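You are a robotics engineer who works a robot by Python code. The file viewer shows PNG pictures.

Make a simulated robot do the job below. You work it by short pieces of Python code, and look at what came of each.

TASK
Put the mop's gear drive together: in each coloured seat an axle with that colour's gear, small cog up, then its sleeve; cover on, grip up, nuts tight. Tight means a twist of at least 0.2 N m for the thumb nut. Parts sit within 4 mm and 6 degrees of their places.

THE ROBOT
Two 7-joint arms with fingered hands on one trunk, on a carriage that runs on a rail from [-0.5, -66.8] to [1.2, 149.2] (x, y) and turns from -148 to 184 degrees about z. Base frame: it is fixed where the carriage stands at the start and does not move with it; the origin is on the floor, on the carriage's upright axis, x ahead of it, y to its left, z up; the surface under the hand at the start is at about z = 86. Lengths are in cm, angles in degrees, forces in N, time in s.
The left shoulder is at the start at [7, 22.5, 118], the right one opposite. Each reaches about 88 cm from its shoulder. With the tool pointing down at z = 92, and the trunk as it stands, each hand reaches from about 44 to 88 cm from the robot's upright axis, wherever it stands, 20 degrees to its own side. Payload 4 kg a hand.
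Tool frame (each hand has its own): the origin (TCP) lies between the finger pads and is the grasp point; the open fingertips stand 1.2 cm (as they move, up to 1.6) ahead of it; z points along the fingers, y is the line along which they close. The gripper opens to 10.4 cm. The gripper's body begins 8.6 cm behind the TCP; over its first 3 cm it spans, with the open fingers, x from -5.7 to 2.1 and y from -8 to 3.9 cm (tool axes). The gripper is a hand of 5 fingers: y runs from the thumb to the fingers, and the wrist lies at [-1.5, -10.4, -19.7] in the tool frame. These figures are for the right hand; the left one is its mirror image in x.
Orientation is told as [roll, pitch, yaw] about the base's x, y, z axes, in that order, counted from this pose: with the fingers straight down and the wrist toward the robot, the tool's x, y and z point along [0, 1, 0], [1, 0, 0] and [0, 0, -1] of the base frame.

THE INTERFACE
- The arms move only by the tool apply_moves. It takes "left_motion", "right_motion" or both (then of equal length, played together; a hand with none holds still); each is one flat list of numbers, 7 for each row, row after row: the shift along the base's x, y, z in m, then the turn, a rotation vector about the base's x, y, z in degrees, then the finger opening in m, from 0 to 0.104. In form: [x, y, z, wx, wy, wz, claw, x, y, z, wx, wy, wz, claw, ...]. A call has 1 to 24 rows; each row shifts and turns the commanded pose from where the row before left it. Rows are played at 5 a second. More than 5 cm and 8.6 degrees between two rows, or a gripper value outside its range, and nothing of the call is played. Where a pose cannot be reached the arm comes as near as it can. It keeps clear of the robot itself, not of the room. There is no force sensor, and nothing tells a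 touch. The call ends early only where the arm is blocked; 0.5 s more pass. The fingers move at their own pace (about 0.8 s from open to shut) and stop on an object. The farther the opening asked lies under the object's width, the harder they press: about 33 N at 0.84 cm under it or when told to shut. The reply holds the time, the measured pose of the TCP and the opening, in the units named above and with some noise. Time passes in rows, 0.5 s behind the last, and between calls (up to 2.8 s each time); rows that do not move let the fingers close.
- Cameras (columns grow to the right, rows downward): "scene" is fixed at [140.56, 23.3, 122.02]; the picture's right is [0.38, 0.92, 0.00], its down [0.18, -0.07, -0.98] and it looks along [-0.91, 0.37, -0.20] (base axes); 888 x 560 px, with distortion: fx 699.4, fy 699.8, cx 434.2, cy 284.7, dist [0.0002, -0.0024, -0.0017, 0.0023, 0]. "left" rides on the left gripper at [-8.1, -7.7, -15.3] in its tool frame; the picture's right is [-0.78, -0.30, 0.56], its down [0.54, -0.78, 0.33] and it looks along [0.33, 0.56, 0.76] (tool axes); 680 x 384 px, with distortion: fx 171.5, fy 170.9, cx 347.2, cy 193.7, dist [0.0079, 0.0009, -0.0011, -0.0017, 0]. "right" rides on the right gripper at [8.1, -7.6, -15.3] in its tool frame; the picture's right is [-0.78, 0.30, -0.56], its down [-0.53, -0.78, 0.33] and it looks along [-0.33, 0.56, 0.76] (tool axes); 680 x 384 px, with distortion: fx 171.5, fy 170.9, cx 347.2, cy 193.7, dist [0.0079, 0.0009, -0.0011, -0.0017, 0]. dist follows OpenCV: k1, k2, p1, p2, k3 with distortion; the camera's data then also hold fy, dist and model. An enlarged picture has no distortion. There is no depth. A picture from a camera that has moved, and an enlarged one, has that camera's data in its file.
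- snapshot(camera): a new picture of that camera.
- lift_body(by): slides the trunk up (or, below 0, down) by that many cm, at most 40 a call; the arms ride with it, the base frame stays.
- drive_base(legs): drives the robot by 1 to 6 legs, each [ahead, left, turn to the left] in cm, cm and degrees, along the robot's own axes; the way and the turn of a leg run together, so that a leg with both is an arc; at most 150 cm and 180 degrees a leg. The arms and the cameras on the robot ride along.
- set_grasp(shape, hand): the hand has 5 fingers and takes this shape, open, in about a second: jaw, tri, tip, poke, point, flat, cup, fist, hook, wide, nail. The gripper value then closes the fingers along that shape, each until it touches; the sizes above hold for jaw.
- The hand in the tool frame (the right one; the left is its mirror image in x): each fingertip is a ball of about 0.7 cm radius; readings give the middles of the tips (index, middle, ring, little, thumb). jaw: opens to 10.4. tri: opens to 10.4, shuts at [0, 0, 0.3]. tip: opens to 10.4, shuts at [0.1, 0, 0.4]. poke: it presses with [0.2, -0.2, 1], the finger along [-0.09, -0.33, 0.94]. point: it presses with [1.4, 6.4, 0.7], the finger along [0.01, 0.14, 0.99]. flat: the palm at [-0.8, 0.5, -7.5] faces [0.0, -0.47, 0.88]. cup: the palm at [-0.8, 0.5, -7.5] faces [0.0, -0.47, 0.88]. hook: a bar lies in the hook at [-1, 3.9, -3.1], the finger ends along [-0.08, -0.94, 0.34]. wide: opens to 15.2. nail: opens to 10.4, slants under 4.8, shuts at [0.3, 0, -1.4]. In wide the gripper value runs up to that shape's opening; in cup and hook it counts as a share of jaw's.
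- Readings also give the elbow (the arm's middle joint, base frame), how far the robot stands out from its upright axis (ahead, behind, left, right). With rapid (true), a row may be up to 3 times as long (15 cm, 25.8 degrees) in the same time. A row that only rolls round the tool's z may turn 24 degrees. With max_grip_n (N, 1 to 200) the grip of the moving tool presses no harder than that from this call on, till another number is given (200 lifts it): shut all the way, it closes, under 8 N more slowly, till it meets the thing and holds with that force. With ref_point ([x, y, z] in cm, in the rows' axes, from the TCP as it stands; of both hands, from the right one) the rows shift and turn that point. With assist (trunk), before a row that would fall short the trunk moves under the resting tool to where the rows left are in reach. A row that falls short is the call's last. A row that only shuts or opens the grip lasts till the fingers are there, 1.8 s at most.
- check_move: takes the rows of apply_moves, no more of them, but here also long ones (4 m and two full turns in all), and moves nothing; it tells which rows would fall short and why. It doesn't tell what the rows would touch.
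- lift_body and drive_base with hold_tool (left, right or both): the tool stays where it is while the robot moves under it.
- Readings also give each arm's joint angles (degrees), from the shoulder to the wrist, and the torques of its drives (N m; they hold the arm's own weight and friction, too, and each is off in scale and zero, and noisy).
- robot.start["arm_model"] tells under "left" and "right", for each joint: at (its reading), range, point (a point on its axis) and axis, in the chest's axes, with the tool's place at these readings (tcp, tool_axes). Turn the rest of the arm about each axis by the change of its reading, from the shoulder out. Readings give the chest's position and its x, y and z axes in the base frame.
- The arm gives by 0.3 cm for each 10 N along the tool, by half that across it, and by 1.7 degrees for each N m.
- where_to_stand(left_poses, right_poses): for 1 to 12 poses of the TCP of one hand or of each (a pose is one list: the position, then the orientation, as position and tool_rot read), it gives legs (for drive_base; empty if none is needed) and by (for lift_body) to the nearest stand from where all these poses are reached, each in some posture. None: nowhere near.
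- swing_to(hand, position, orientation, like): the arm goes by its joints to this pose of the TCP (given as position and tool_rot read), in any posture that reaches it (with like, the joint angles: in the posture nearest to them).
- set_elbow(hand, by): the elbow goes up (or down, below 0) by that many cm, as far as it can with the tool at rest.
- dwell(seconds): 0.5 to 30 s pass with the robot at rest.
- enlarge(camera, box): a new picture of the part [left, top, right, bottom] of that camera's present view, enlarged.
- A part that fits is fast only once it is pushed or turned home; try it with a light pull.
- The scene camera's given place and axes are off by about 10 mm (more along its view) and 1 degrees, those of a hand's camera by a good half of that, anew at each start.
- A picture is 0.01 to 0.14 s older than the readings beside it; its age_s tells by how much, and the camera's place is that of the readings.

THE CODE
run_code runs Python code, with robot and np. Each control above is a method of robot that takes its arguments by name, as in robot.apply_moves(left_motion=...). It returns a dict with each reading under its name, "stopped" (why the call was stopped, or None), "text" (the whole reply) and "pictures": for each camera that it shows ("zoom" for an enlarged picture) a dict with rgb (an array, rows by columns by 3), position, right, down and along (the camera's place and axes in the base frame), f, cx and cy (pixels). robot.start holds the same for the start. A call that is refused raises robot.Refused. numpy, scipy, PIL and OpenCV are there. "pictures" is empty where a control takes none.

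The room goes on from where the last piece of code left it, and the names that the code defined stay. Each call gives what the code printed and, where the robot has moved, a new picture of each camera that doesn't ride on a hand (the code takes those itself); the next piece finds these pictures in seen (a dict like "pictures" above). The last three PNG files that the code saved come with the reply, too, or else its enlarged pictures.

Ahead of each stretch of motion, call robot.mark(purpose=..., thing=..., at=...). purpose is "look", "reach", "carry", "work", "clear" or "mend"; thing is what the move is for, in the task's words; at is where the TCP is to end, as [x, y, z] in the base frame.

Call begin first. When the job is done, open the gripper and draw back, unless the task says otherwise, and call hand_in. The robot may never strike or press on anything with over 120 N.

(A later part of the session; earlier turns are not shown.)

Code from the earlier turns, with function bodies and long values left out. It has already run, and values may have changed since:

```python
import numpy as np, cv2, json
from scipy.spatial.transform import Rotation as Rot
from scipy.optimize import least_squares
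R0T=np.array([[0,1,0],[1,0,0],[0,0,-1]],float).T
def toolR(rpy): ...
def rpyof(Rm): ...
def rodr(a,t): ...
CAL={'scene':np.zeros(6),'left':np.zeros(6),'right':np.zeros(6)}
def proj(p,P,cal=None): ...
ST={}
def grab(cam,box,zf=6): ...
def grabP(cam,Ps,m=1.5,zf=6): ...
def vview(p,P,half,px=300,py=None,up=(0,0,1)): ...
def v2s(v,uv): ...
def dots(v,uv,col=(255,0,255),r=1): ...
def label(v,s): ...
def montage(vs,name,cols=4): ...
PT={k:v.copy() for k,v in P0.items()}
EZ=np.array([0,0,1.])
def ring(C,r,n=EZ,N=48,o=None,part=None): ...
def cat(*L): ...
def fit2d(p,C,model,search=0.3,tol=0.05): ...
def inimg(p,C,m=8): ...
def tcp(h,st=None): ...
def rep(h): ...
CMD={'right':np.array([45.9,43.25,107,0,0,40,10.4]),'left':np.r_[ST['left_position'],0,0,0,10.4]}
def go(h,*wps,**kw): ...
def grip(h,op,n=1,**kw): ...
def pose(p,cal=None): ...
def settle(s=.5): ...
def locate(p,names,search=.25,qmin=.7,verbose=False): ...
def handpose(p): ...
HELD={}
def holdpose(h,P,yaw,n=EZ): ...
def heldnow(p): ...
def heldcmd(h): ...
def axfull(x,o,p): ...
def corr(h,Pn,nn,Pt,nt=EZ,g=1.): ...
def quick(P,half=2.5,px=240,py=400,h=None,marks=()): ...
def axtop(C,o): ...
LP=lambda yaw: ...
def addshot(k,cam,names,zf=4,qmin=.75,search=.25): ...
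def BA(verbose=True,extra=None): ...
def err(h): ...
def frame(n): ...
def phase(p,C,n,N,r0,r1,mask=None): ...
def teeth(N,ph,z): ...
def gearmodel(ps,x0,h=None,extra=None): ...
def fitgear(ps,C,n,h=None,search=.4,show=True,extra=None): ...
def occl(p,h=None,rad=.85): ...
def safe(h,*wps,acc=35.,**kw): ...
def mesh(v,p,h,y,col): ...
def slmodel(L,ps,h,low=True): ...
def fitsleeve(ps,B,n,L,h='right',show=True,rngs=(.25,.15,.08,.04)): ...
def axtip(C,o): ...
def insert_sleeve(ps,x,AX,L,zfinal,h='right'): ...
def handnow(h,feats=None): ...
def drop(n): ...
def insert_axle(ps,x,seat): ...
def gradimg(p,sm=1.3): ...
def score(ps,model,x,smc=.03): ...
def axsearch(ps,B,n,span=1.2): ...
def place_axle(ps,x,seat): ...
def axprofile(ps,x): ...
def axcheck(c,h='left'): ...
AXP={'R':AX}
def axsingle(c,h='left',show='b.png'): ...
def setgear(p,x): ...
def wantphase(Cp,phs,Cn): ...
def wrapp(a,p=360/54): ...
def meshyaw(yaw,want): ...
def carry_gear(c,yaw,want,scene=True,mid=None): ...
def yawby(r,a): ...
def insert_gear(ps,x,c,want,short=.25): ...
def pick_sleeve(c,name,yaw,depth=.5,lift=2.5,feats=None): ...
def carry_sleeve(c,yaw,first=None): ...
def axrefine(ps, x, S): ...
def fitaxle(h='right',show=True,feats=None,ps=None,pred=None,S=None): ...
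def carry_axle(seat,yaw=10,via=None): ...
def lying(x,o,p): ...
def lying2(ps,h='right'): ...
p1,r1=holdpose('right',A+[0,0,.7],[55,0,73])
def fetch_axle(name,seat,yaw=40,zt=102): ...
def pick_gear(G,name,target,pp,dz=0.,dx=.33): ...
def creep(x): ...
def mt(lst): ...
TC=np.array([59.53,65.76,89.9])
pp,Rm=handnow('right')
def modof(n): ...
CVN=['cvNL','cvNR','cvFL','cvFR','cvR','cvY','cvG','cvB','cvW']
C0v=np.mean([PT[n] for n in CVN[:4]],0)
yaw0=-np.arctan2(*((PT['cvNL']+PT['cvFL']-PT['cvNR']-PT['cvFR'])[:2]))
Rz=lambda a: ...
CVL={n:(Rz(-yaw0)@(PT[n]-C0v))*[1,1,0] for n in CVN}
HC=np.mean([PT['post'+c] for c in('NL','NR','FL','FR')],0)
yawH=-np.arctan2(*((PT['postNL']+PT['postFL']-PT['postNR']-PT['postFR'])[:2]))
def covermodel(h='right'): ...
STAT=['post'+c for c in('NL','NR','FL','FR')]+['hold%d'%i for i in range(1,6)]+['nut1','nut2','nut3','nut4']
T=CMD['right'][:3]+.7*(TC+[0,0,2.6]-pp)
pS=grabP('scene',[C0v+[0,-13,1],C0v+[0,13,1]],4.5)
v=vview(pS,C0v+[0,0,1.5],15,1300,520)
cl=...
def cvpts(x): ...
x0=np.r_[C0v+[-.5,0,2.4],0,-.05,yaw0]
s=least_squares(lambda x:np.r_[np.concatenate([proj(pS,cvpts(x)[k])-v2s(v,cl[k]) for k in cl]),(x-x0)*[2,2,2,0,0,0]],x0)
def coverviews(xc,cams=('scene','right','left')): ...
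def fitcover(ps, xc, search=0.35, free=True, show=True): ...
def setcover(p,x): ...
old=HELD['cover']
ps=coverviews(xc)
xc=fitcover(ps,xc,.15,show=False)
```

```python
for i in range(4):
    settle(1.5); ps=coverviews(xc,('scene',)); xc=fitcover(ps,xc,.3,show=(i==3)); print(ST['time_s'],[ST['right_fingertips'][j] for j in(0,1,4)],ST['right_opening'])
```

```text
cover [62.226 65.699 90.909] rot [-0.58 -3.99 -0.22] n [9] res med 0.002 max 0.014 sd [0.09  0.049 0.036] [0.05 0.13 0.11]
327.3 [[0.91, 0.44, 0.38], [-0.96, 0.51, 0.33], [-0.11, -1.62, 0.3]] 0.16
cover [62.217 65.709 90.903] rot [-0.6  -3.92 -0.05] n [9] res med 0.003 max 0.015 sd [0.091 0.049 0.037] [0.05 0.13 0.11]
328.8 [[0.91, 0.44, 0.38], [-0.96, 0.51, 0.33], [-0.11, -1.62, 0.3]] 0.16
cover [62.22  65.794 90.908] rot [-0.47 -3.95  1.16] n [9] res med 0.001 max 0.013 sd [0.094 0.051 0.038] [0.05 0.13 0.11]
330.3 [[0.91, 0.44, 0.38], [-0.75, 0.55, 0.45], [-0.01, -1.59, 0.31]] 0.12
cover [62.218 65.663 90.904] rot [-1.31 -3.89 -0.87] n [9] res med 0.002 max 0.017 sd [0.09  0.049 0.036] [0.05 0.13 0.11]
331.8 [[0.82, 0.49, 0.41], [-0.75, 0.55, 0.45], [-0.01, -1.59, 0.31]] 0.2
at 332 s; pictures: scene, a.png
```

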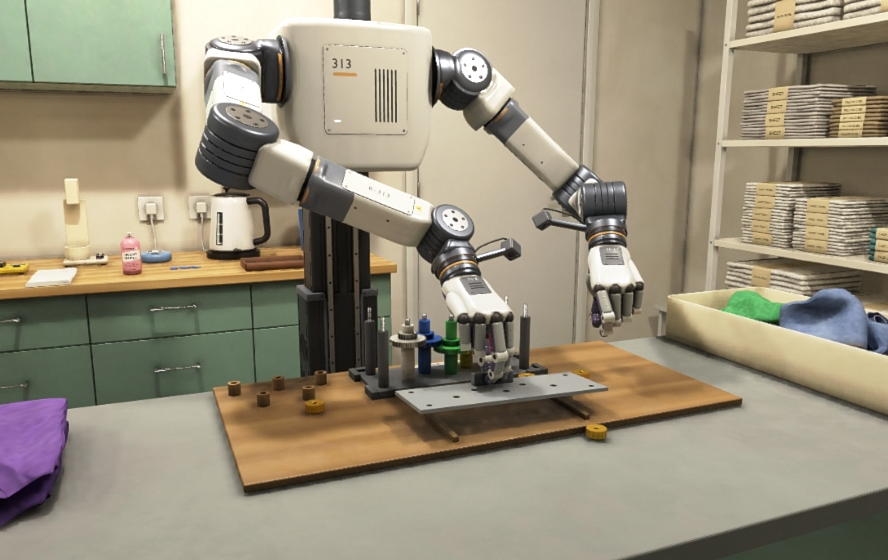

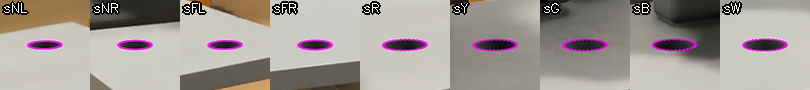

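```python
def scenecover(xc,sr=.35):
    import io,contextlib
    with contextlib.redirect_stdout(io.StringIO()):
        ps=coverviews(xc,('scene',)); return fitcover(ps,xc,sr,show=True)
def watch(xc,n,dt=.5):
    for i in range(n):
        settle(dt); xc=scenecover(xc); print(ST['time_s'],xc[:3].round(2),np.degrees(xc[3:]).round(2),[ST['right_fingertips'][j][1] for j in(0,1,4)],ST['right_opening'])
    return xc
grip('right',0,max_grip_n=200)
xc=watch(scenecover(xc),9,.7)
```

```text
right 1 rows p [59.66, 65.79, 92.06] err [ 0.11 -0.04 -0.04] rot [-0.2, -9.8, -0.4] open 0.11 q [67, 11, -107, 82, 18, -67, 100] cz 136.2
333.2 [62.26 65.64 90.89] [-1.74 -3.19 -1.4 ] [0.49, 0.43, -1.52] 0.14
333.9 [62.26 65.64 90.89] [-1.75 -3.19 -1.37] [0.49, 0.43, -1.52] 0.14
334.6 [62.27 65.64 90.89] [-1.75 -3.19 -1.36] [0.49, 0.43, -1.52] 0.14
335.3 [62.26 65.64 90.89] [-1.75 -3.19 -1.36] [0.49, 0.43, -1.52] 0.14
336.0 [62.25 65.69 90.9 ] [-1.24 -3.44 -1.33] [0.49, 0.43, -1.52] 0.14
336.7 [62.27 65.69 90.91] [-1.2  -3.5  -1.15] [0.49, 0.43, -1.52] 0.13
337.4 [62.26 65.69 90.91] [-1.2  -3.5  -1.16] [0.49, 0.43, -1.52] 0.13
338.1 [62.26 65.69 90.91] [-1.19 -3.5  -1.16] [0.49, 0.43, -1.52] 0.13
338.8 [62.26 65.69 90.91] [-1.2  -3.5  -1.16] [0.49, 0.43, -1.52] 0.13
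at 339 s; pictures: scene, a.png
```

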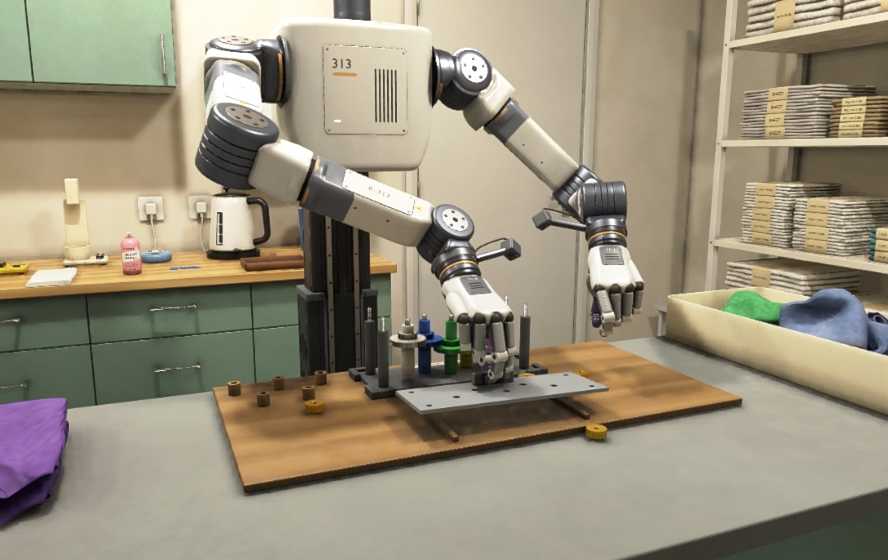

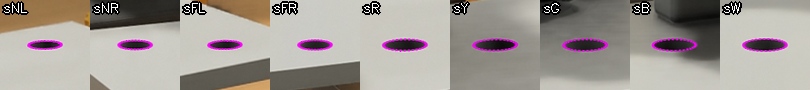

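```python
ps=coverviews(xc); xc=fitcover(ps,xc,.2,show=False); setcover(ps[1],xc)
def coverpose(P,Rc):
    t,M=HELD['cover']; Rm=Rc@M.T; return np.array(P,float)-Rm@t,rpyof(Rm)
def covernow():
    pp,Rm=tcp('right'); t,M=HELD['cover']; return np.r_[pp+Rm@t,Rot.from_matrix(Rm@M).as_rotvec()]
HC=np.array([44.06,65.87,96.48]); RH=Rz(yawH)
p1,r1=coverpose([HC[0],HC[1],99.8],RH); print(p1,r1); x0=CMD['right'].copy()
safe('right',((x0[0]-1,x0[1],p1[2]+1.6),r1,None,10,3.5),((p1[0],p1[1],p1[2]+1.6),r1,None,12,1.2),(p1,r1,None,4),acc=16); settle(); print(ST['right_fingertips'])
xc=covernow(); print(xc); ps=coverviews(xc); xc=fitcover(ps,xc,.45); setcover(ps[1],xc); print('off',(xc[:2]-HC[:2]).round(3),np.degrees(xc[5]-yawH).round(2))
montage([vview(ps[0],[44,65.9,98],15,1300,400)],'b.png')
```

```text
locate: few features 2
locate 3 d [-0.07  0.06  0.13] [ 0.05 -0.05 -0.01] res 0.01
cover [62.262 65.691 90.91 ] rot [-1.2  -3.51 -1.16] n [9, 5, 4] res med 0.003 max 0.018 sd [0.021 0.013 0.01 ] [0.03 0.11 0.04]
in hand [0.01  2.465 1.602] [-1.13  6.38 -0.73]
[ 41.432  65.816 101.117] [ 1.098 -6.387  0.283]
right 16 rows p [41.42, 65.69, 101.03] err [-0.01 -0.13 -0.09] rot [1.1, -6.5, 0.3] open 0.21 q [71, 14, -107, 121, 22, -98, 112] cz 136.4
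[[0.66, 0.65, 0.34], [-0.94, 0.38, 0.31], [-2.55, -0.42, -6.62], [-3.74, -0.57, -7.18], [0.03, -1.5, 0.28]]
[44.05  65.755 99.728  0.    -0.002 -0.006]
locate 5 d [-0.02 -0.01 -0.03] [ 0.08  0.01 -0.08] res 0.005
locate 3 d [-0.02  0.05  0.05] [ 0.05 -0.02 -0.03] res 0.011
cover [44.062 65.358 99.766] rot [-2.34 -0.14 -7.63] n [7, 5, 2] res med 0.005 max 0.011 sd [0.023 0.012 0.009] [0.05 0.14 0.06]
in hand [-0.427  2.455  1.568] [-3.9   6.18 -7.91]
off [ 0.002 -0.512] -7.24
at 343 s; pictures: scene, a.png, b.png
```

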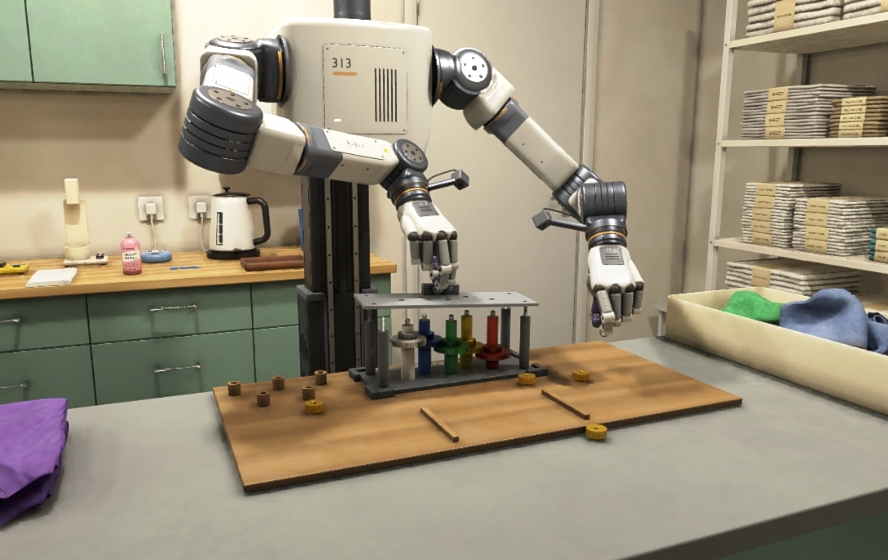

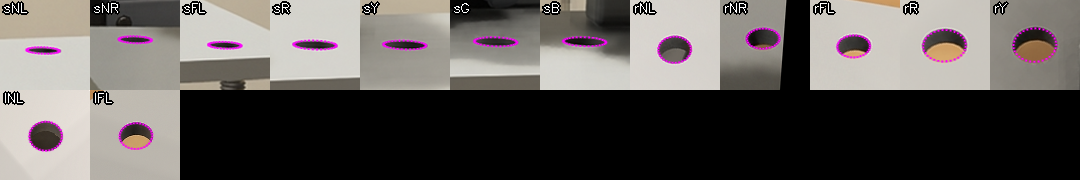

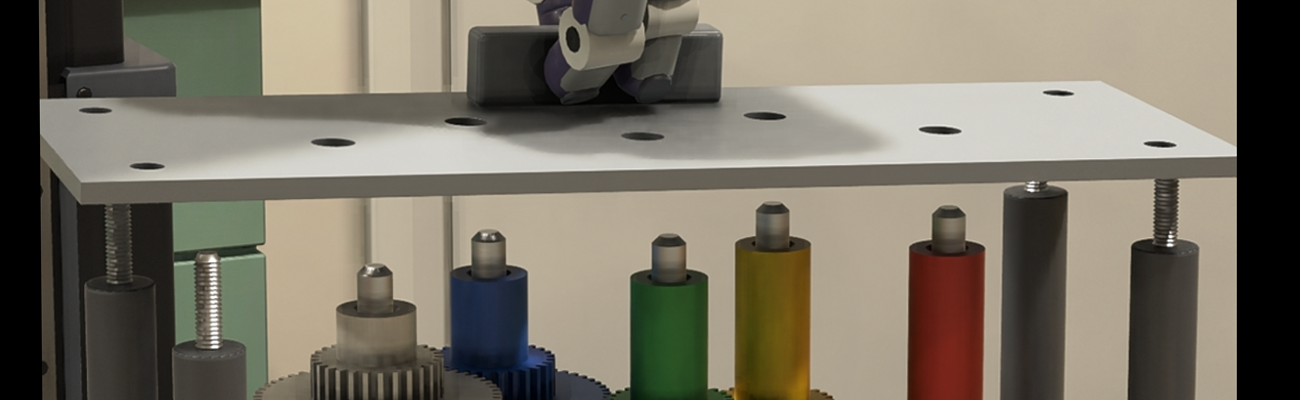

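```python
STUD={c:np.r_[PT['post'+c][:2]+[.01,0],98.5] for c in('NL','NR','FL','FR')}
def holeoff(x):
    Rc=Rot.from_rotvec(x[3:]).as_matrix(); P=cvpts(x); return {c:P['cv'+c]-.47*Rc[:,2]-STUD[c] for c in STUD}
def target(roll,clear):
    Rc=RH@rodr(np.array([1.,0,0]),np.radians(roll)); m=Rc@((CVL['cvNL']+CVL['cvFL'])/2-.47*EZ)
    return (STUD['NL']+STUD['FL'])/2+[0,0,clear]-m,Rc
def ccorr(x,Pt,Rt,g=1.):
    dR=Rot.from_rotvec(g*Rot.from_matrix(Rt@Rot.from_rotvec(x[3:]).as_matrix().T).as_rotvec()).as_matrix(); c=CMD['right']
    return Pt+dR@(c[:3]-x[:3]),rpyof(dR@toolR(c[3:6]))
def look(sr=.45,cams=('scene','right','left')):
    import io,contextlib
    x=covernow()
    with contextlib.redirect_stdout(io.StringIO()): ps=coverviews(x,cams)
    x=fitcover(ps,x,sr); pp,Rm=handpose(ps[1]); HELD['cover']=(Rm.T@(x[:3]-pp),Rm.T@Rot.from_rotvec(x[3:]).as_matrix())
    print(ST['time_s'],{k:v.round(2).tolist() for k,v in holeoff(x).items()},[ST['right_fingertips'][j][1] for j in(0,1,4)]); return ps,x
ps,xc=look()
p2,r2=ccorr(xc,*target(-2.2,.35)); print(p2,r2)
go('right',(p2+[0,0,.35],r2,None,2.5,.1),(p2,None,None,1.5))
ps,xc=look()
```

```text
cover [44.061 65.36  99.765] rot [-2.34 -0.17 -7.67] n [9, 5, 1] res med 0.003 max 0.014 sd [0.023 0.012 0.008] [0.03 0.11 0.05]
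342.8 {'NL': [1.52, -0.24, 0.3], 'NR': [-1.47, 0.0, 1.26], 'FL': [1.47, -1.05, 0.34], 'FR': [-1.52, -0.81, 1.29]} [0.65, 0.38, -1.5]
[ 41.403  66.015 101.139] [ 1.261 -6.084  7.54 ]
right 6 rows p [41.47, 66.05, 101.04] err [ 0.07  0.04 -0.1 ] rot [1.1, -6.2, 7.4] open 0.13 q [72, 17, -108, 122, 21, -91, 107] cz 136.4
cover [44.09  65.904 99.764] rot [-3.    0.1   1.25] n [9, 5, 1] res med 0.015 max 0.056 sd [0.031 0.015 0.01 ] [0.04 0.12 0.11]
344.4 {'NL': [-0.31, -0.1, 0.18], 'NR': [0.36, -0.05, 1.42], 'FL': [-0.31, 0.08, 0.17], 'FR': [0.37, 0.12, 1.41]} [0.67, 0.38, -1.41]
at 344 s; pictures: scene, a.png
```

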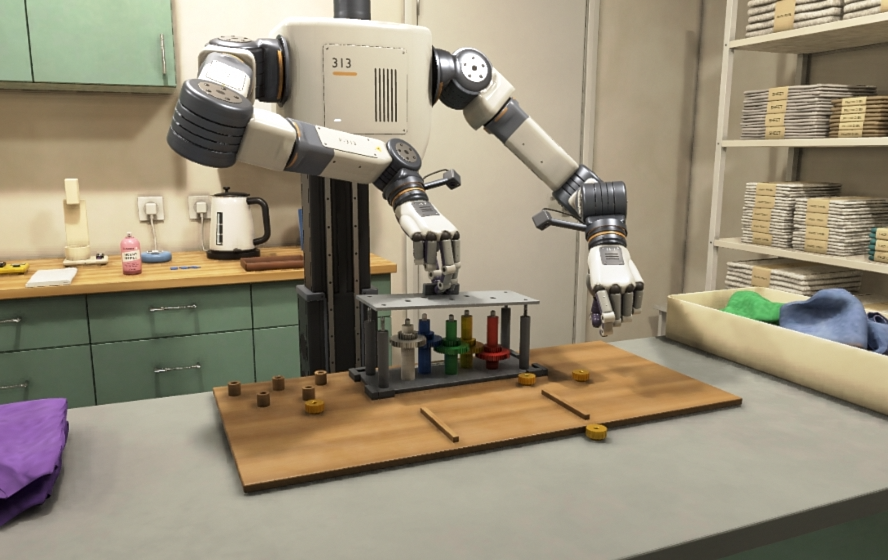

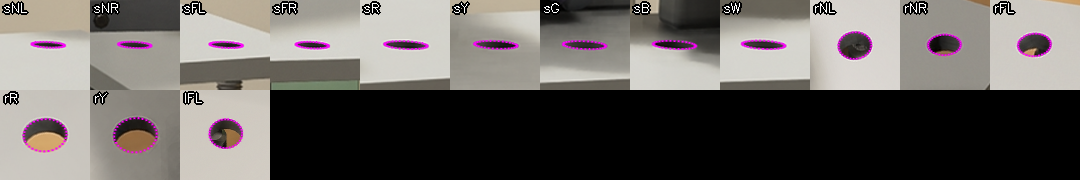

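```python
def engage_left(tries=4):
    for it in range(tries):
        settle(.6); ps,x=look(.3); H=holeoff(x); e=max(np.linalg.norm(H[c][:2]) for c in('NL','FL')); zc=min(H['NL'][2],H['FL'][2])
        roll=np.clip(np.degrees(x[3]),-3,-2)
        if e<.11:
            p2=CMD['right'][:3]-[0,0,max(H['NL'][2],H['FL'][2])+.5]; p2[:2]-=.5*(H['NL']+H['FL'])[:2]/2
            go('right',(p2,None,None,2.5)); ps,x=look(.4); return ps,x,True
        p2,r2=ccorr(x,*target(roll,.25)); go('right',(p2,r2,None,2),quiet=True)
    return ps,x,False
ps,xc,ok=engage_left(); print(ok)
montage([vview(ps[0],[44,65.9,98],15,1300,400)],'b.png')
```

```text
cover [44.024 66.362 99.727] rot [-2.04  0.29 11.29] n [9, 3, 0] res med 0.005 max 0.013 sd [0.03  0.015 0.009] [0.03 0.12 0.05]
345.0 {'NL': [-2.36, -0.41, 0.37], 'NR': [2.41, 0.07, 1.2], 'FL': [-2.49, 0.88, 0.32], 'FR': [2.29, 1.36, 1.14]} [0.44, 0.59, -1.48]
Traceback (most recent call last):
  File "code115", line 4, in engage_left
    settle(.6); ps,x=look(.3); H=holeoff(x); e=max(np.linalg.norm(H[c][:2]) for c in('NL','FL')); zc=min(H['NL'][2],H['FL'][2])
                     ~~~~^^^^
  File "code114", line 15, in look
    x=fitcover(ps,x,sr); pp,Rm=handpose(ps[1]); HELD['cover']=(Rm.T@(x[:3]-pp),Rm.T@Rot.from_rotvec(x[3:]).as_matrix())
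  File "code109", line 32, in fitcover
    s=least_squares(res,np.r_[x,np.zeros(6*len(ps))],loss='cauchy',f_scale=2,x_scale='jac'); x=s.x[:6]
  File "code109", line 31, in res
    return np.r_[np.concatenate(out),z[6:]/sg,(z[:6]-xc)/np.array([1,1,1,.1,.1,.1])]
                 ~~~~~~~~~~~~~~^^^^^
ValueError: need at least one array to concatenate
at 348 s; pictures: scene, a.png
```

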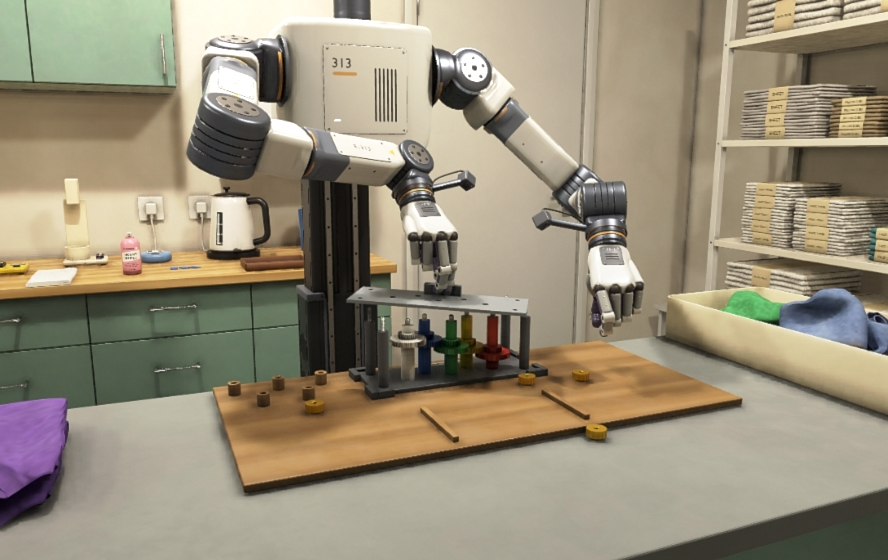

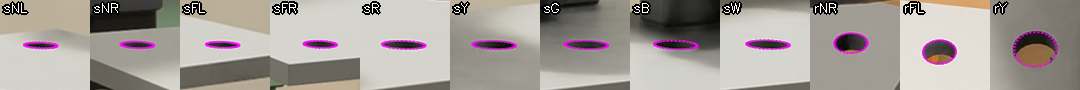

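```python
rep('right'); print(ST['right_fingertips'])
pS=grabP('scene',[[44,50,98],[44,82,98]],5.5); pR=grab('right',[60,40,520,384],2.5)
montage([vview(pS,[44,65.9,98],17,1300,480)],'a.png'); montage([vview(pR,[44,68,99],13,900,600,up=(1,0,0))],'b.png')
```

```text
right t 347.7 p [41.45, 65.94, 100.84] rot [1.1, -6.6, -3.9] open 0.25 q [69, 13, -106, 120, 22, -101, 114] chest [0.51, 62.83, 136.39] stop None
[[0.48, 0.93, 0.54], [-0.9, 0.18, 0.14], [-2.55, -0.42, -6.62], [-3.74, -0.57, -7.18], [0.65, -1.37, 0.19]]
at 348 s; pictures: a.png, b.png
```

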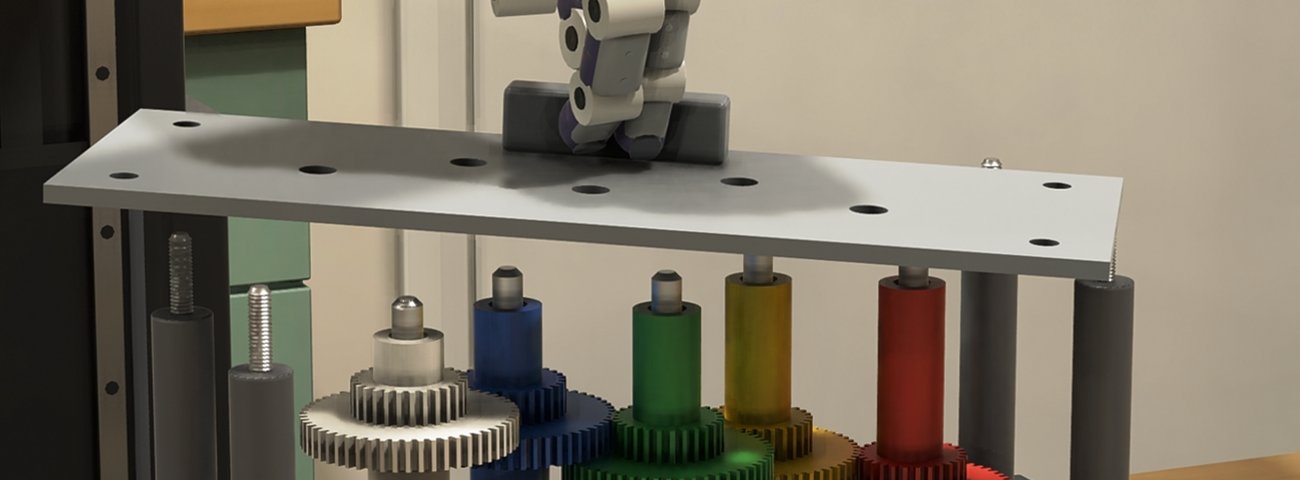

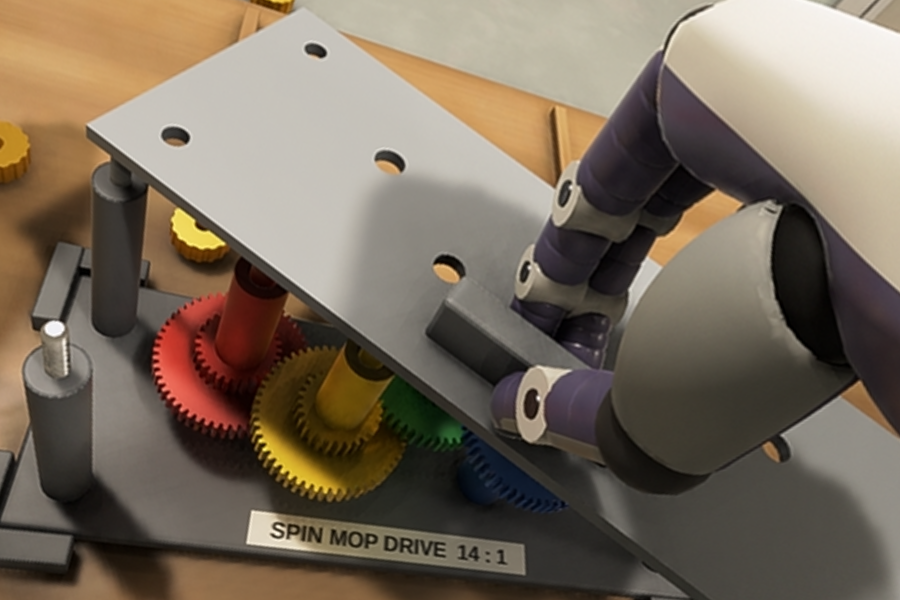

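```python
v=vview(pS,[44,65.9,98],17,1300,480)
cl=dict(cvNR=(186,124),cvFR=(123,175),cvW=(317,170),cvB=(467,162),cvG=(590,189),cvY=(739,181),cvR=(868,209),cvNL=(1056,185),cvFL=(1044,242))
x0=np.r_[43.6,64.5,99.6,-.04,0,-.55]
s=least_squares(lambda x:np.r_[np.concatenate([proj(pS,cvpts(x)[k])-v2s(v,cl[k]) for k in cl]),(x-x0)*[2,2,2,0,0,0]],x0); xc=s.x; print(xc,np.degrees(xc[3:]))
def findcover(x):
    # wide search over the heading, turning about the grip, in the scene picture
    pS=grabP('scene',[x[:3]+[0,-14,0],x[:3]+[0,14,0]],4.5); R0_=Rot.from_rotvec(x[3:]).as_matrix(); g=x[:3]+R0_@[-3,0,1]
    img=cv2.GaussianBlur(pS['rgb'].astype(np.float32).mean(2),(0,0),2); dog=cv2.GaussianBlur(img,(0,0),16)-img; dog=cv2.GaussianBlur(np.clip(dog,0,45),(0,0),3)*(cv2.GaussianBlur(img,(0,0),22)>70)
    L=np.array([CVL[k] for k in CVN])-[-3,0,1]; H,W=dog.shape; best=(-1,None)
    E=np.array(np.meshgrid(np.arange(-40,40.1,1.),np.arange(-6,6.1,.5),np.arange(-8,8.1,2.))).reshape(3,-1).T
    Rs=Rot.from_euler('z',E[:,:1],degrees=True).as_matrix()@R0_@Rot.from_euler('xy',E[:,1:],degrees=True).as_matrix()
    Q=np.einsum('nij,kj->nki',Rs,L)
    for dy in np.arange(-.6,.61,.2):
        for dz in np.arange(-.4,.41,.1):
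            u=proj(pS,Q+g+[0,dy,dz]); sc=dog[np.clip(u[...,1].astype(int),0,H-1),np.clip(u[...,0].astype(int),0,W-1)]; sc=np.sqrt(sc).sum(1); i=sc.argmax()
            if sc[i]>best[0]: best=(sc[i],np.r_[g+[0,dy,dz]+Rs[i]@[3,0,-1],Rot.from_matrix(Rs[i]).as_rotvec()])
    return fitcover([pS],best[1],.25,show=False)
def look(sr=.3,cams=('scene','right','left'),x=None):
    import io,contextlib
    with contextlib.redirect_stdout(io.StringIO()):
        x=findcover(covernow()) if x is None else x
        ps=coverviews(x,cams)
    x=fitcover(ps,x,sr); pp,Rm=handpose(ps[1]); HELD['cover']=(Rm.T@(x[:3]-pp),Rm.T@Rot.from_rotvec(x[3:]).as_matrix())
    print(ST['time_s'],{k:v.round(2).tolist() for k,v in holeoff(x).items()},[ST['right_fingertips'][j] for j in(0,1,4)]); return ps,x
ps,xc=look(x=xc); print('euler',Rot.from_rotvec(xc[3:]).as_euler('xyz',degrees=True))
robot.mark(purpose='mend',thing='cover, turned in the grip',at=[41.05,65.87,100.3])
grip('right',0,max_grip_n=15); settle(1.0); ps,xc=look(); print('euler',Rot.from_rotvec(xc[3:]).as_euler('xyz',degrees=True))
montage([vview(ps[0],[44,65.9,98],17,1300,400)],'b.png')
```

```text
[43.627 64.552 99.628 -0.036  0.026 -0.566] [ -2.08    1.517 -32.405]
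cover [43.603 64.572 99.618] rot [ -2.03   1.63 -32.54] n [9, 6, 2] res med 0.005 max 0.018 sd [0.022 0.011 0.008] [0.04 0.1  0.05]
347.7 {'NL': [6.28, -1.47, 0.21], 'NR': [-6.23, 2.26, 1.19], 'FL': [5.28, -4.87, 0.11], 'FR': [-7.23, -1.15, 1.08]} [[0.48, 0.93, 0.54], [-0.9, 0.18, 0.14], [0.65, -1.37, 0.19]]
euler [ -2.374   0.981 -32.561]
right 1 rows p [41.46, 65.93, 100.84] err [ 0.05 -0.16 -0.19] rot [1.0, -6.6, -3.9] open 0.28 q [70, 13, -106, 120, 22, -101, 114] cz 136.4
cover [43.978 66.074 99.57 ] rot [-1.37  0.09  0.8 ] n [9, 5, 1] res med 0.003 max 0.018 sd [0.023 0.012 0.008] [0.03 0.12 0.05]
349.5 {'NL': [-0.33, 0.12, 0.32], 'NR': [0.16, 0.14, 0.89], 'FL': [-0.33, 0.25, 0.31], 'FR': [0.16, 0.27, 0.88]} [[0.76, 0.53, 0.4], [-0.57, 0.49, 0.41], [-0.18, -1.67, 0.31]]
euler [-1.366  0.095  0.8  ]
at 349 s; pictures: scene, a.png, b.png
```

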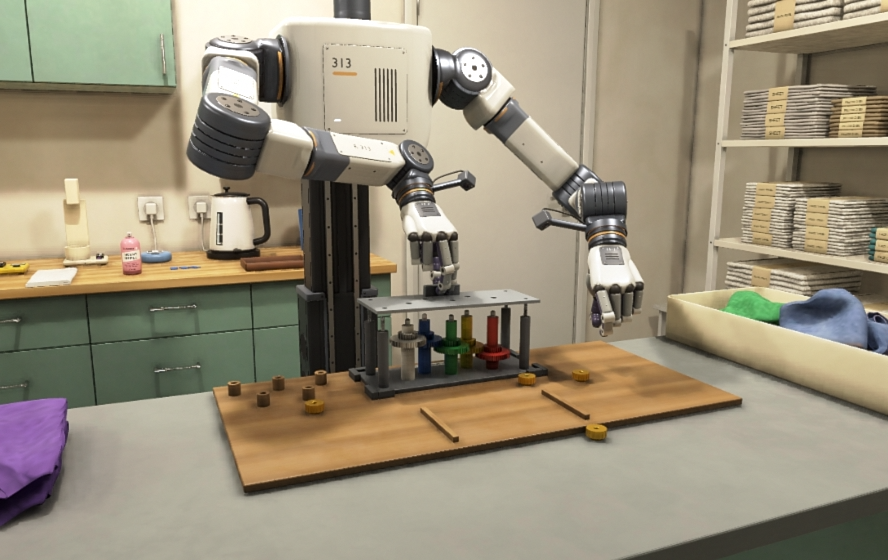

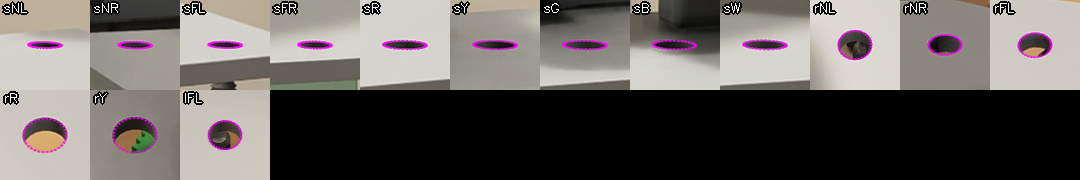

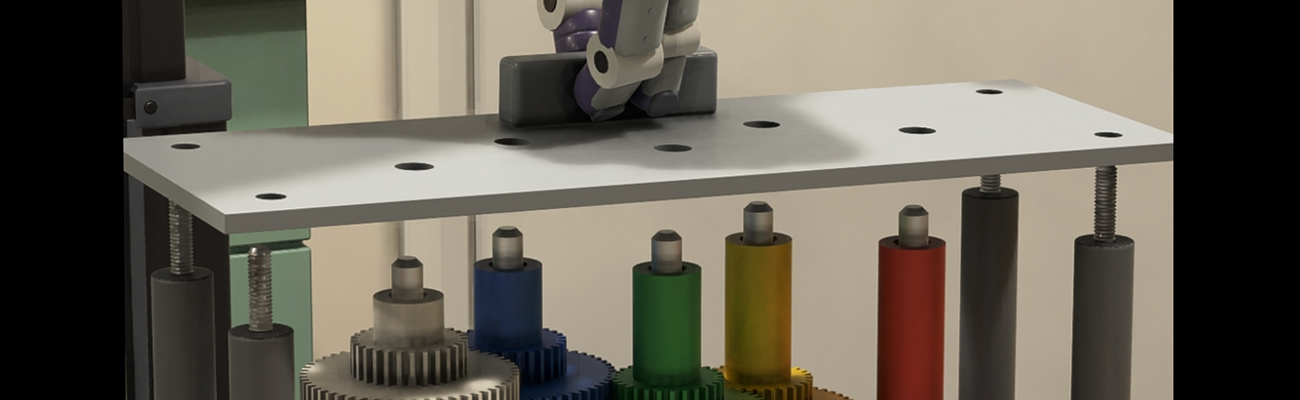

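```python
robot.mark(purpose='carry',thing='cover onto the posts',at=[41.4,65.8,98.2])
xc=watch(xc,4,.6)
```

```text
350.1 [43.98 65.89 99.52] [-1.83  0.8  -1.94] [0.6, 0.46, -1.67] 0.36
350.7 [43.97 65.97 99.54] [-1.92  0.45 -1.72] [0.5, 0.56, -1.67] 0.33
351.3 [43.99 65.95 99.55] [-1.73  0.42 -2.25] [0.62, 0.56, -1.6] 0.38
351.9 [43.99 65.9  99.54] [-1.6   0.57 -2.99] [0.62, 0.51, -1.6] 0.44
at 352 s; pictures: scene, a.png
```

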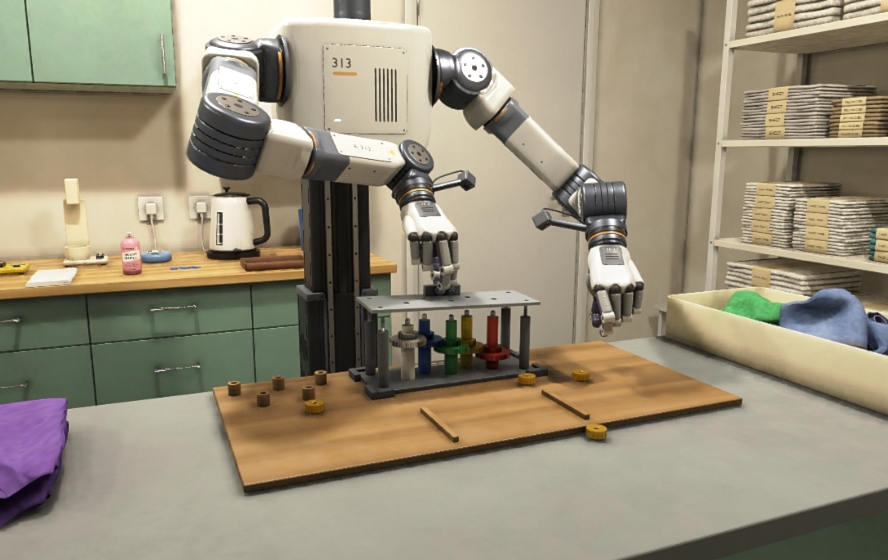

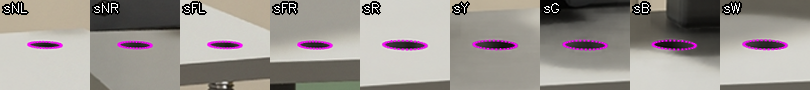

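```python
xc=watch(xc,9,.7)
```

```text
352.6 [43.98 65.51 99.56] [-1.89  0.82 -9.6 ] [0.67, 0.52, -1.6] 0.48
353.3 [43.98 65.43 99.58] [ -2.02   0.48 -10.53] [0.65, 0.4, -1.6] 0.51
354.0 [43.99 65.43 99.58] [ -2.03   0.43 -10.53] [0.65, 0.4, -1.6] 0.54
354.7 [44.   65.42 99.59] [ -2.09   0.44 -10.41] [0.65, 0.53, -1.6] 0.54
355.4 [44.01 65.44 99.59] [-2.12  0.35 -9.58] [0.65, 0.53, -1.6] 0.57
356.1 [43.99 65.44 99.59] [-2.12  0.34 -9.55] [0.65, 0.53, -1.59] 0.57
356.8 [43.99 65.47 99.59] [-2.17  0.17 -8.42] [0.65, 0.53, -1.59] 0.57
357.5 [43.99 65.47 99.6 ] [-2.17  0.18 -8.39] [0.65, 0.53, -1.59] 0.57
358.2 [43.99 65.47 99.59] [-2.18  0.18 -8.38] [0.65, 0.53, -1.59] 0.57
at 358 s; pictures: scene, a.png
```

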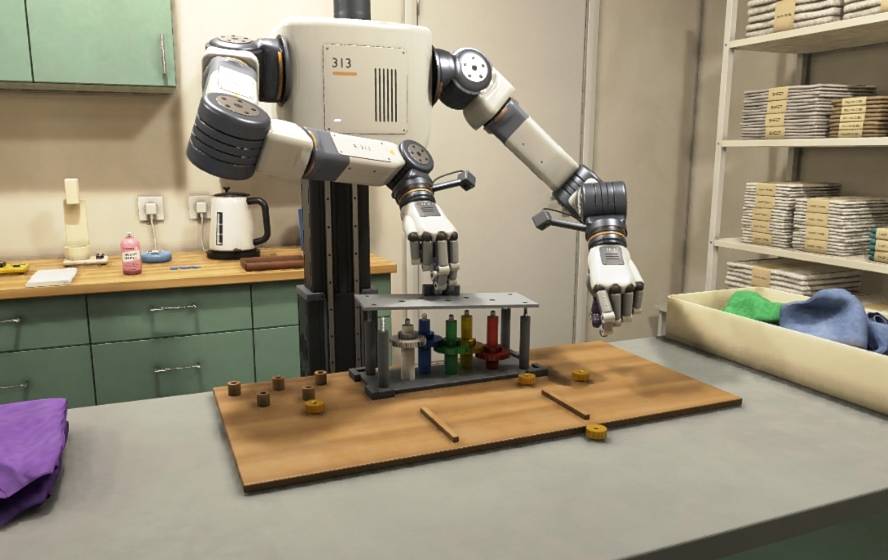

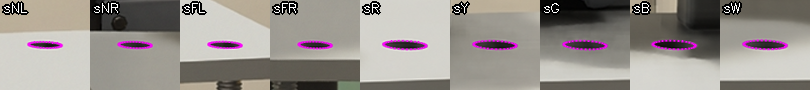

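```python
ps,xc=look(x=xc)
p2,r2=ccorr(xc,*target(-2.2,.3)); print(p2,r2)
go('right',(p2+[0,0,.2],r2,None,1.5,.1),(p2,None,None,1))
for i in range(2): settle(.6); ps,xc=look()
```

```text
cover [43.988 65.474 99.594] rot [-2.19  0.2  -8.34] n [9, 5, 1] res med 0.002 max 0.019 sd [0.023 0.012 0.008] [0.03 0.11 0.05]
358.2 {'NL': [1.59, -0.11, 0.18], 'NR': [-1.68, 0.17, 1.08], 'FL': [1.52, -0.99, 0.17], 'FR': [-1.74, -0.72, 1.07]} [[0.78, 0.65, 0.38], [-1.02, 0.53, 0.29], [-0.07, -1.59, 0.33]]
[ 41.422  66.15  101.156] [ 1.242 -6.617  3.837]
right 10 rows p [41.53, 66.0, 101.1] err [ 0.11 -0.15 -0.06] rot [1.0, -6.5, 4.2] open 0.53 q [72, 15, -108, 122, 21, -95, 109] cz 136.4
cover [44.052 66.209 99.737] rot [-1.91  0.18  4.72] n [9, 5, 1] res med 0.002 max 0.018 sd [0.023 0.012 0.008] [0.03 0.12 0.05]
361.2 {'NL': [-1.05, -0.01, 0.39], 'NR': [1.05, 0.1, 1.17], 'FL': [-1.07, 0.56, 0.36], 'FR': [1.03, 0.66, 1.14]} [[0.96, 0.52, 0.46], [-0.95, 0.54, 0.37], [-0.19, -1.58, 0.34]]
cover [44.049 66.213 99.733] rot [-1.91  0.19  4.69] n [9, 5, 1] res med 0.002 max 0.019 sd [0.023 0.012 0.008] [0.03 0.12 0.05]
361.8 {'NL': [-1.05, -0.0, 0.39], 'NR': [1.04, 0.1, 1.17], 'FL': [-1.07, 0.56, 0.36], 'FR': [1.02, 0.66, 1.14]} [[0.96, 0.52, 0.46], [-0.95, 0.54, 0.37], [-0.19, -1.58, 0.34]]
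at 362 s; pictures: scene, a.png
```

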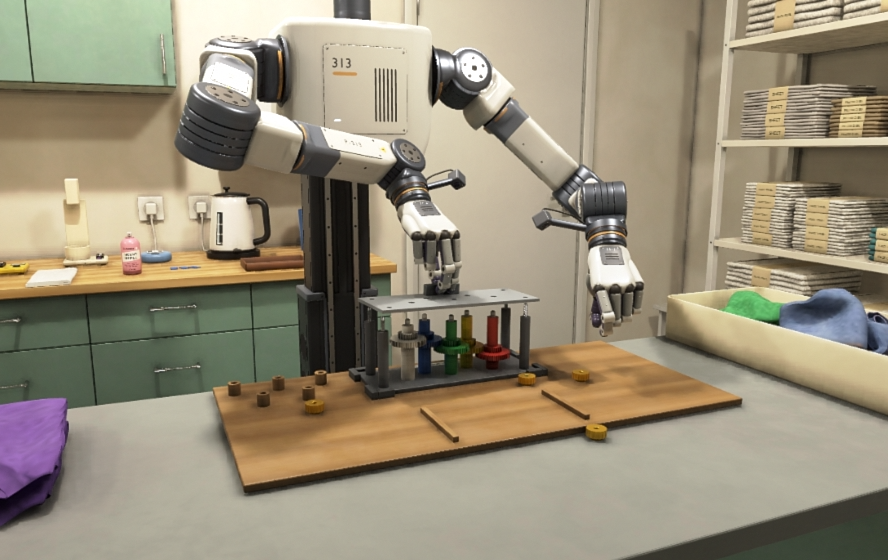

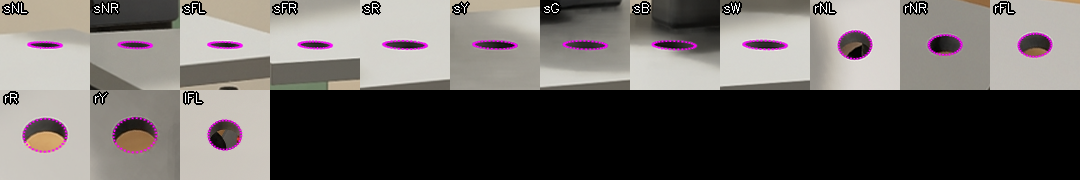

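```python
def sweep(x,press=.35,pre=1.5,over=2.5,roll=-2.2):
    e=np.degrees(x[5]-yawH); sg=-np.sign(e); Pt,Rt=target(roll,-press); g=Pt+Rt@[-3.1,0,1]
    def at(a,dz=0):
        R_=Rz(np.radians(a))@Rt; return ccorr(x,g+R_@[3.1,0,-1]+[0,0,dz],R_)
    a0=-sg*min(pre,abs(e)); pa,ra=at(a0,press+.15); pb,rb=at(a0); pc,rc=at(sg*over)
    go('right',(pa,ra,None,1.5,.05),(pb,rb,None,1.5,.05),(pc,rc,None,.7))
ps,xc=look(); sweep(xc); ps,xc=look()
montage([vview(ps[0],[44,65.9,98],15,1300,400)],'b.png')
```

```text
cover [44.049 66.212 99.733] rot [-1.91  0.19  4.69] n [9, 5, 1] res med 0.002 max 0.018 sd [0.023 0.012 0.008] [0.03 0.12 0.05]
361.8 {'NL': [-1.05, -0.0, 0.39], 'NR': [1.04, 0.1, 1.17], 'FL': [-1.07, 0.56, 0.36], 'FR': [1.02, 0.66, 1.14]} [[0.96, 0.52, 0.46], [-0.95, 0.54, 0.37], [-0.19, -1.58, 0.34]]
right 15 rows p [41.48, 66.03, 100.49] err [ 0.04 -0.03  0.01] rot [0.8, -6.7, -3.4] open 0.52 q [69, 13, -106, 119, 22, -101, 114] cz 136.4
cover [44.037 65.847 99.02 ] rot [-2.21  0.6  -1.26] n [8, 5, 1] res med 0.003 max 0.015 sd [0.023 0.012 0.009] [0.04 0.13 0.05]
364.9 {'NL': [0.15, -0.0, -0.37], 'NR': [-0.21, 0.03, 0.54], 'FL': [0.15, -0.1, -0.44], 'FR': [-0.2, -0.08, 0.47]} [[0.82, 0.49, 0.39], [-1.03, 0.63, 0.45], [-0.19, -1.58, 0.34]]
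at 365 s; pictures: scene, a.png, b.png
```

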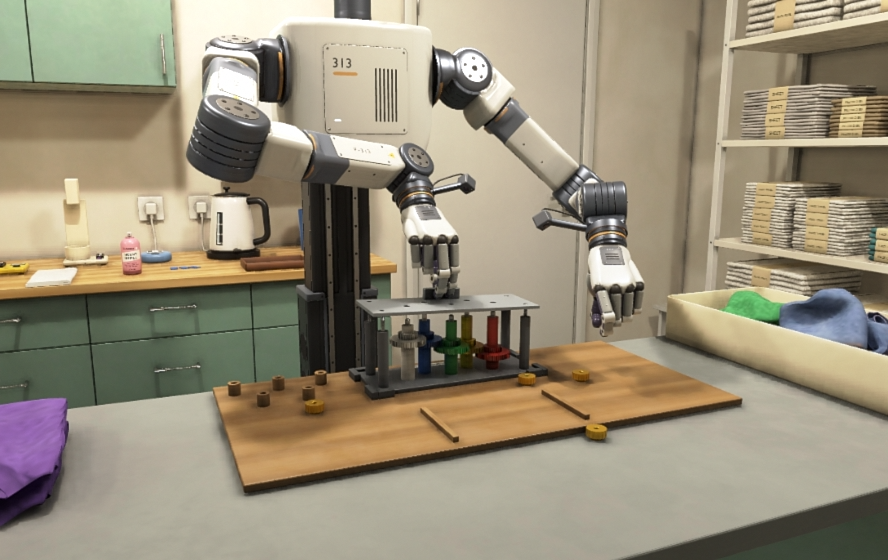

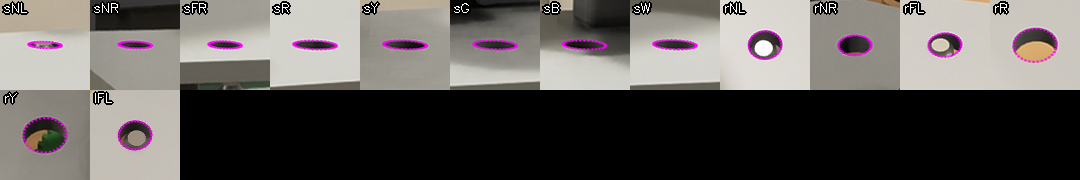

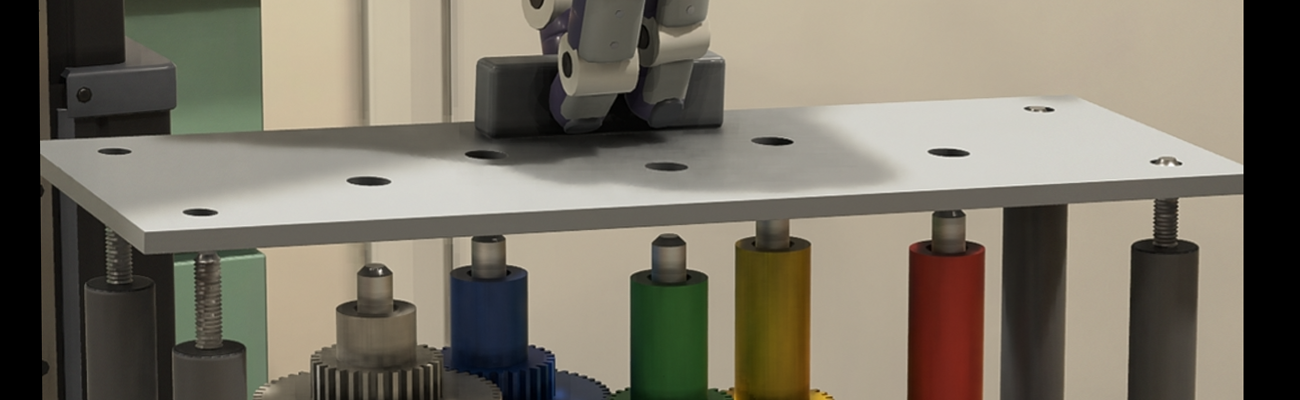

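```python
c=CMD['right'].copy()
r2=rpyof(rodr(EZ,np.radians(1.6))@rodr(np.array([1.,0,0]),np.radians(.5))@toolR(c[3:6]))
go('right',(c[:3]+[.14,0,-.2],r2,None,1))
ps,xc=look(x=xc-[0,0,.2,0,0,0])
montage([vview(ps[0],STUD[k],1.6,260,220) for k in('NR','FR','NL','FL')],'b.png')
```

```text
right 5 rows p [41.55, 65.97, 100.27] err [-0.03 -0.09 -0.01] rot [1.2, -6.6, -2.2] open 0.52 q [70, 13, -107, 120, 22, -99, 114] cz 136.2
cover [44.112 65.827 98.84 ] rot [-1.5   0.47 -0.9 ] n [8, 5, 2] res med 0.004 max 0.016 sd [0.023 0.012 0.009] [0.04 0.13 0.05]
366.0 {'NL': [0.15, -0.03, -0.41], 'NR': [-0.06, -0.01, 0.2], 'FL': [0.15, -0.09, -0.46], 'FR': [-0.05, -0.07, 0.15]} [[0.82, 0.49, 0.39], [-0.99, 0.57, 0.43], [-0.19, -1.58, 0.34]]
at 366 s; pictures: scene, a.png, b.png
```

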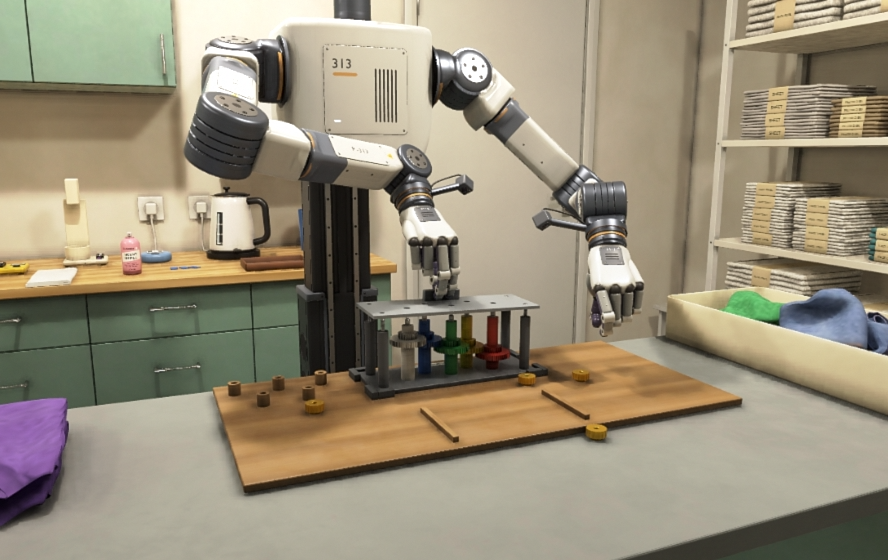

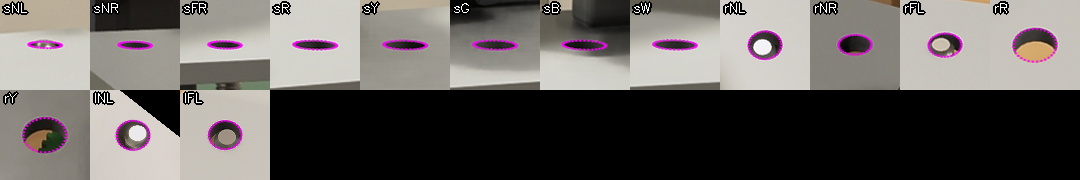

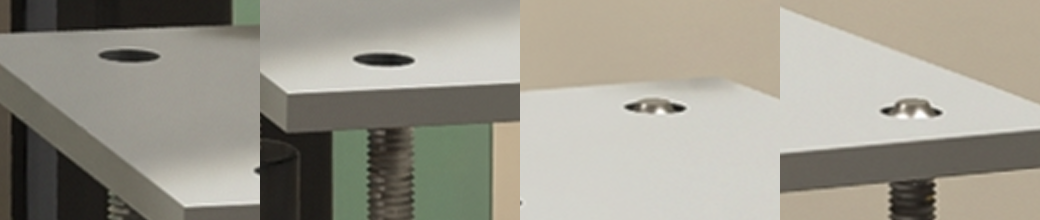

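```python
c=CMD['right'].copy()
r2=rpyof(rodr(np.array([1.,0,0]),np.radians(1.0))@toolR(c[3:6]))
go('right',(c[:3]+[.04,.06,-.55],r2,None,.9))
ps,xc=look()
montage([vview(ps[0],[44,65.9,98],15,1300,400)],'b.png')
```

```text
right 6 rows p [41.68, 65.96, 99.56] err [ 0.06 -0.16 -0.17] rot [2.4, -6.7, -2.1] open 0.55 q [69, 14, -108, 119, 20, -98, 114] cz 136.2
cover [44.19  65.94  98.296] rot [-0.14  0.21 -0.6 ] n [8, 3, 0] res med 0.005 max 0.028 sd [0.034 0.016 0.011] [0.04 0.15 0.09]
367.5 {'NL': [0.17, 0.08, -0.69], 'NR': [0.08, 0.09, -0.63], 'FL': [0.17, 0.05, -0.71], 'FR': [0.09, 0.06, -0.66]} [[0.82, 0.49, 0.39], [-0.99, 0.57, 0.43], [-0.19, -1.58, 0.34]]
at 368 s; pictures: scene, a.png, b.png
```

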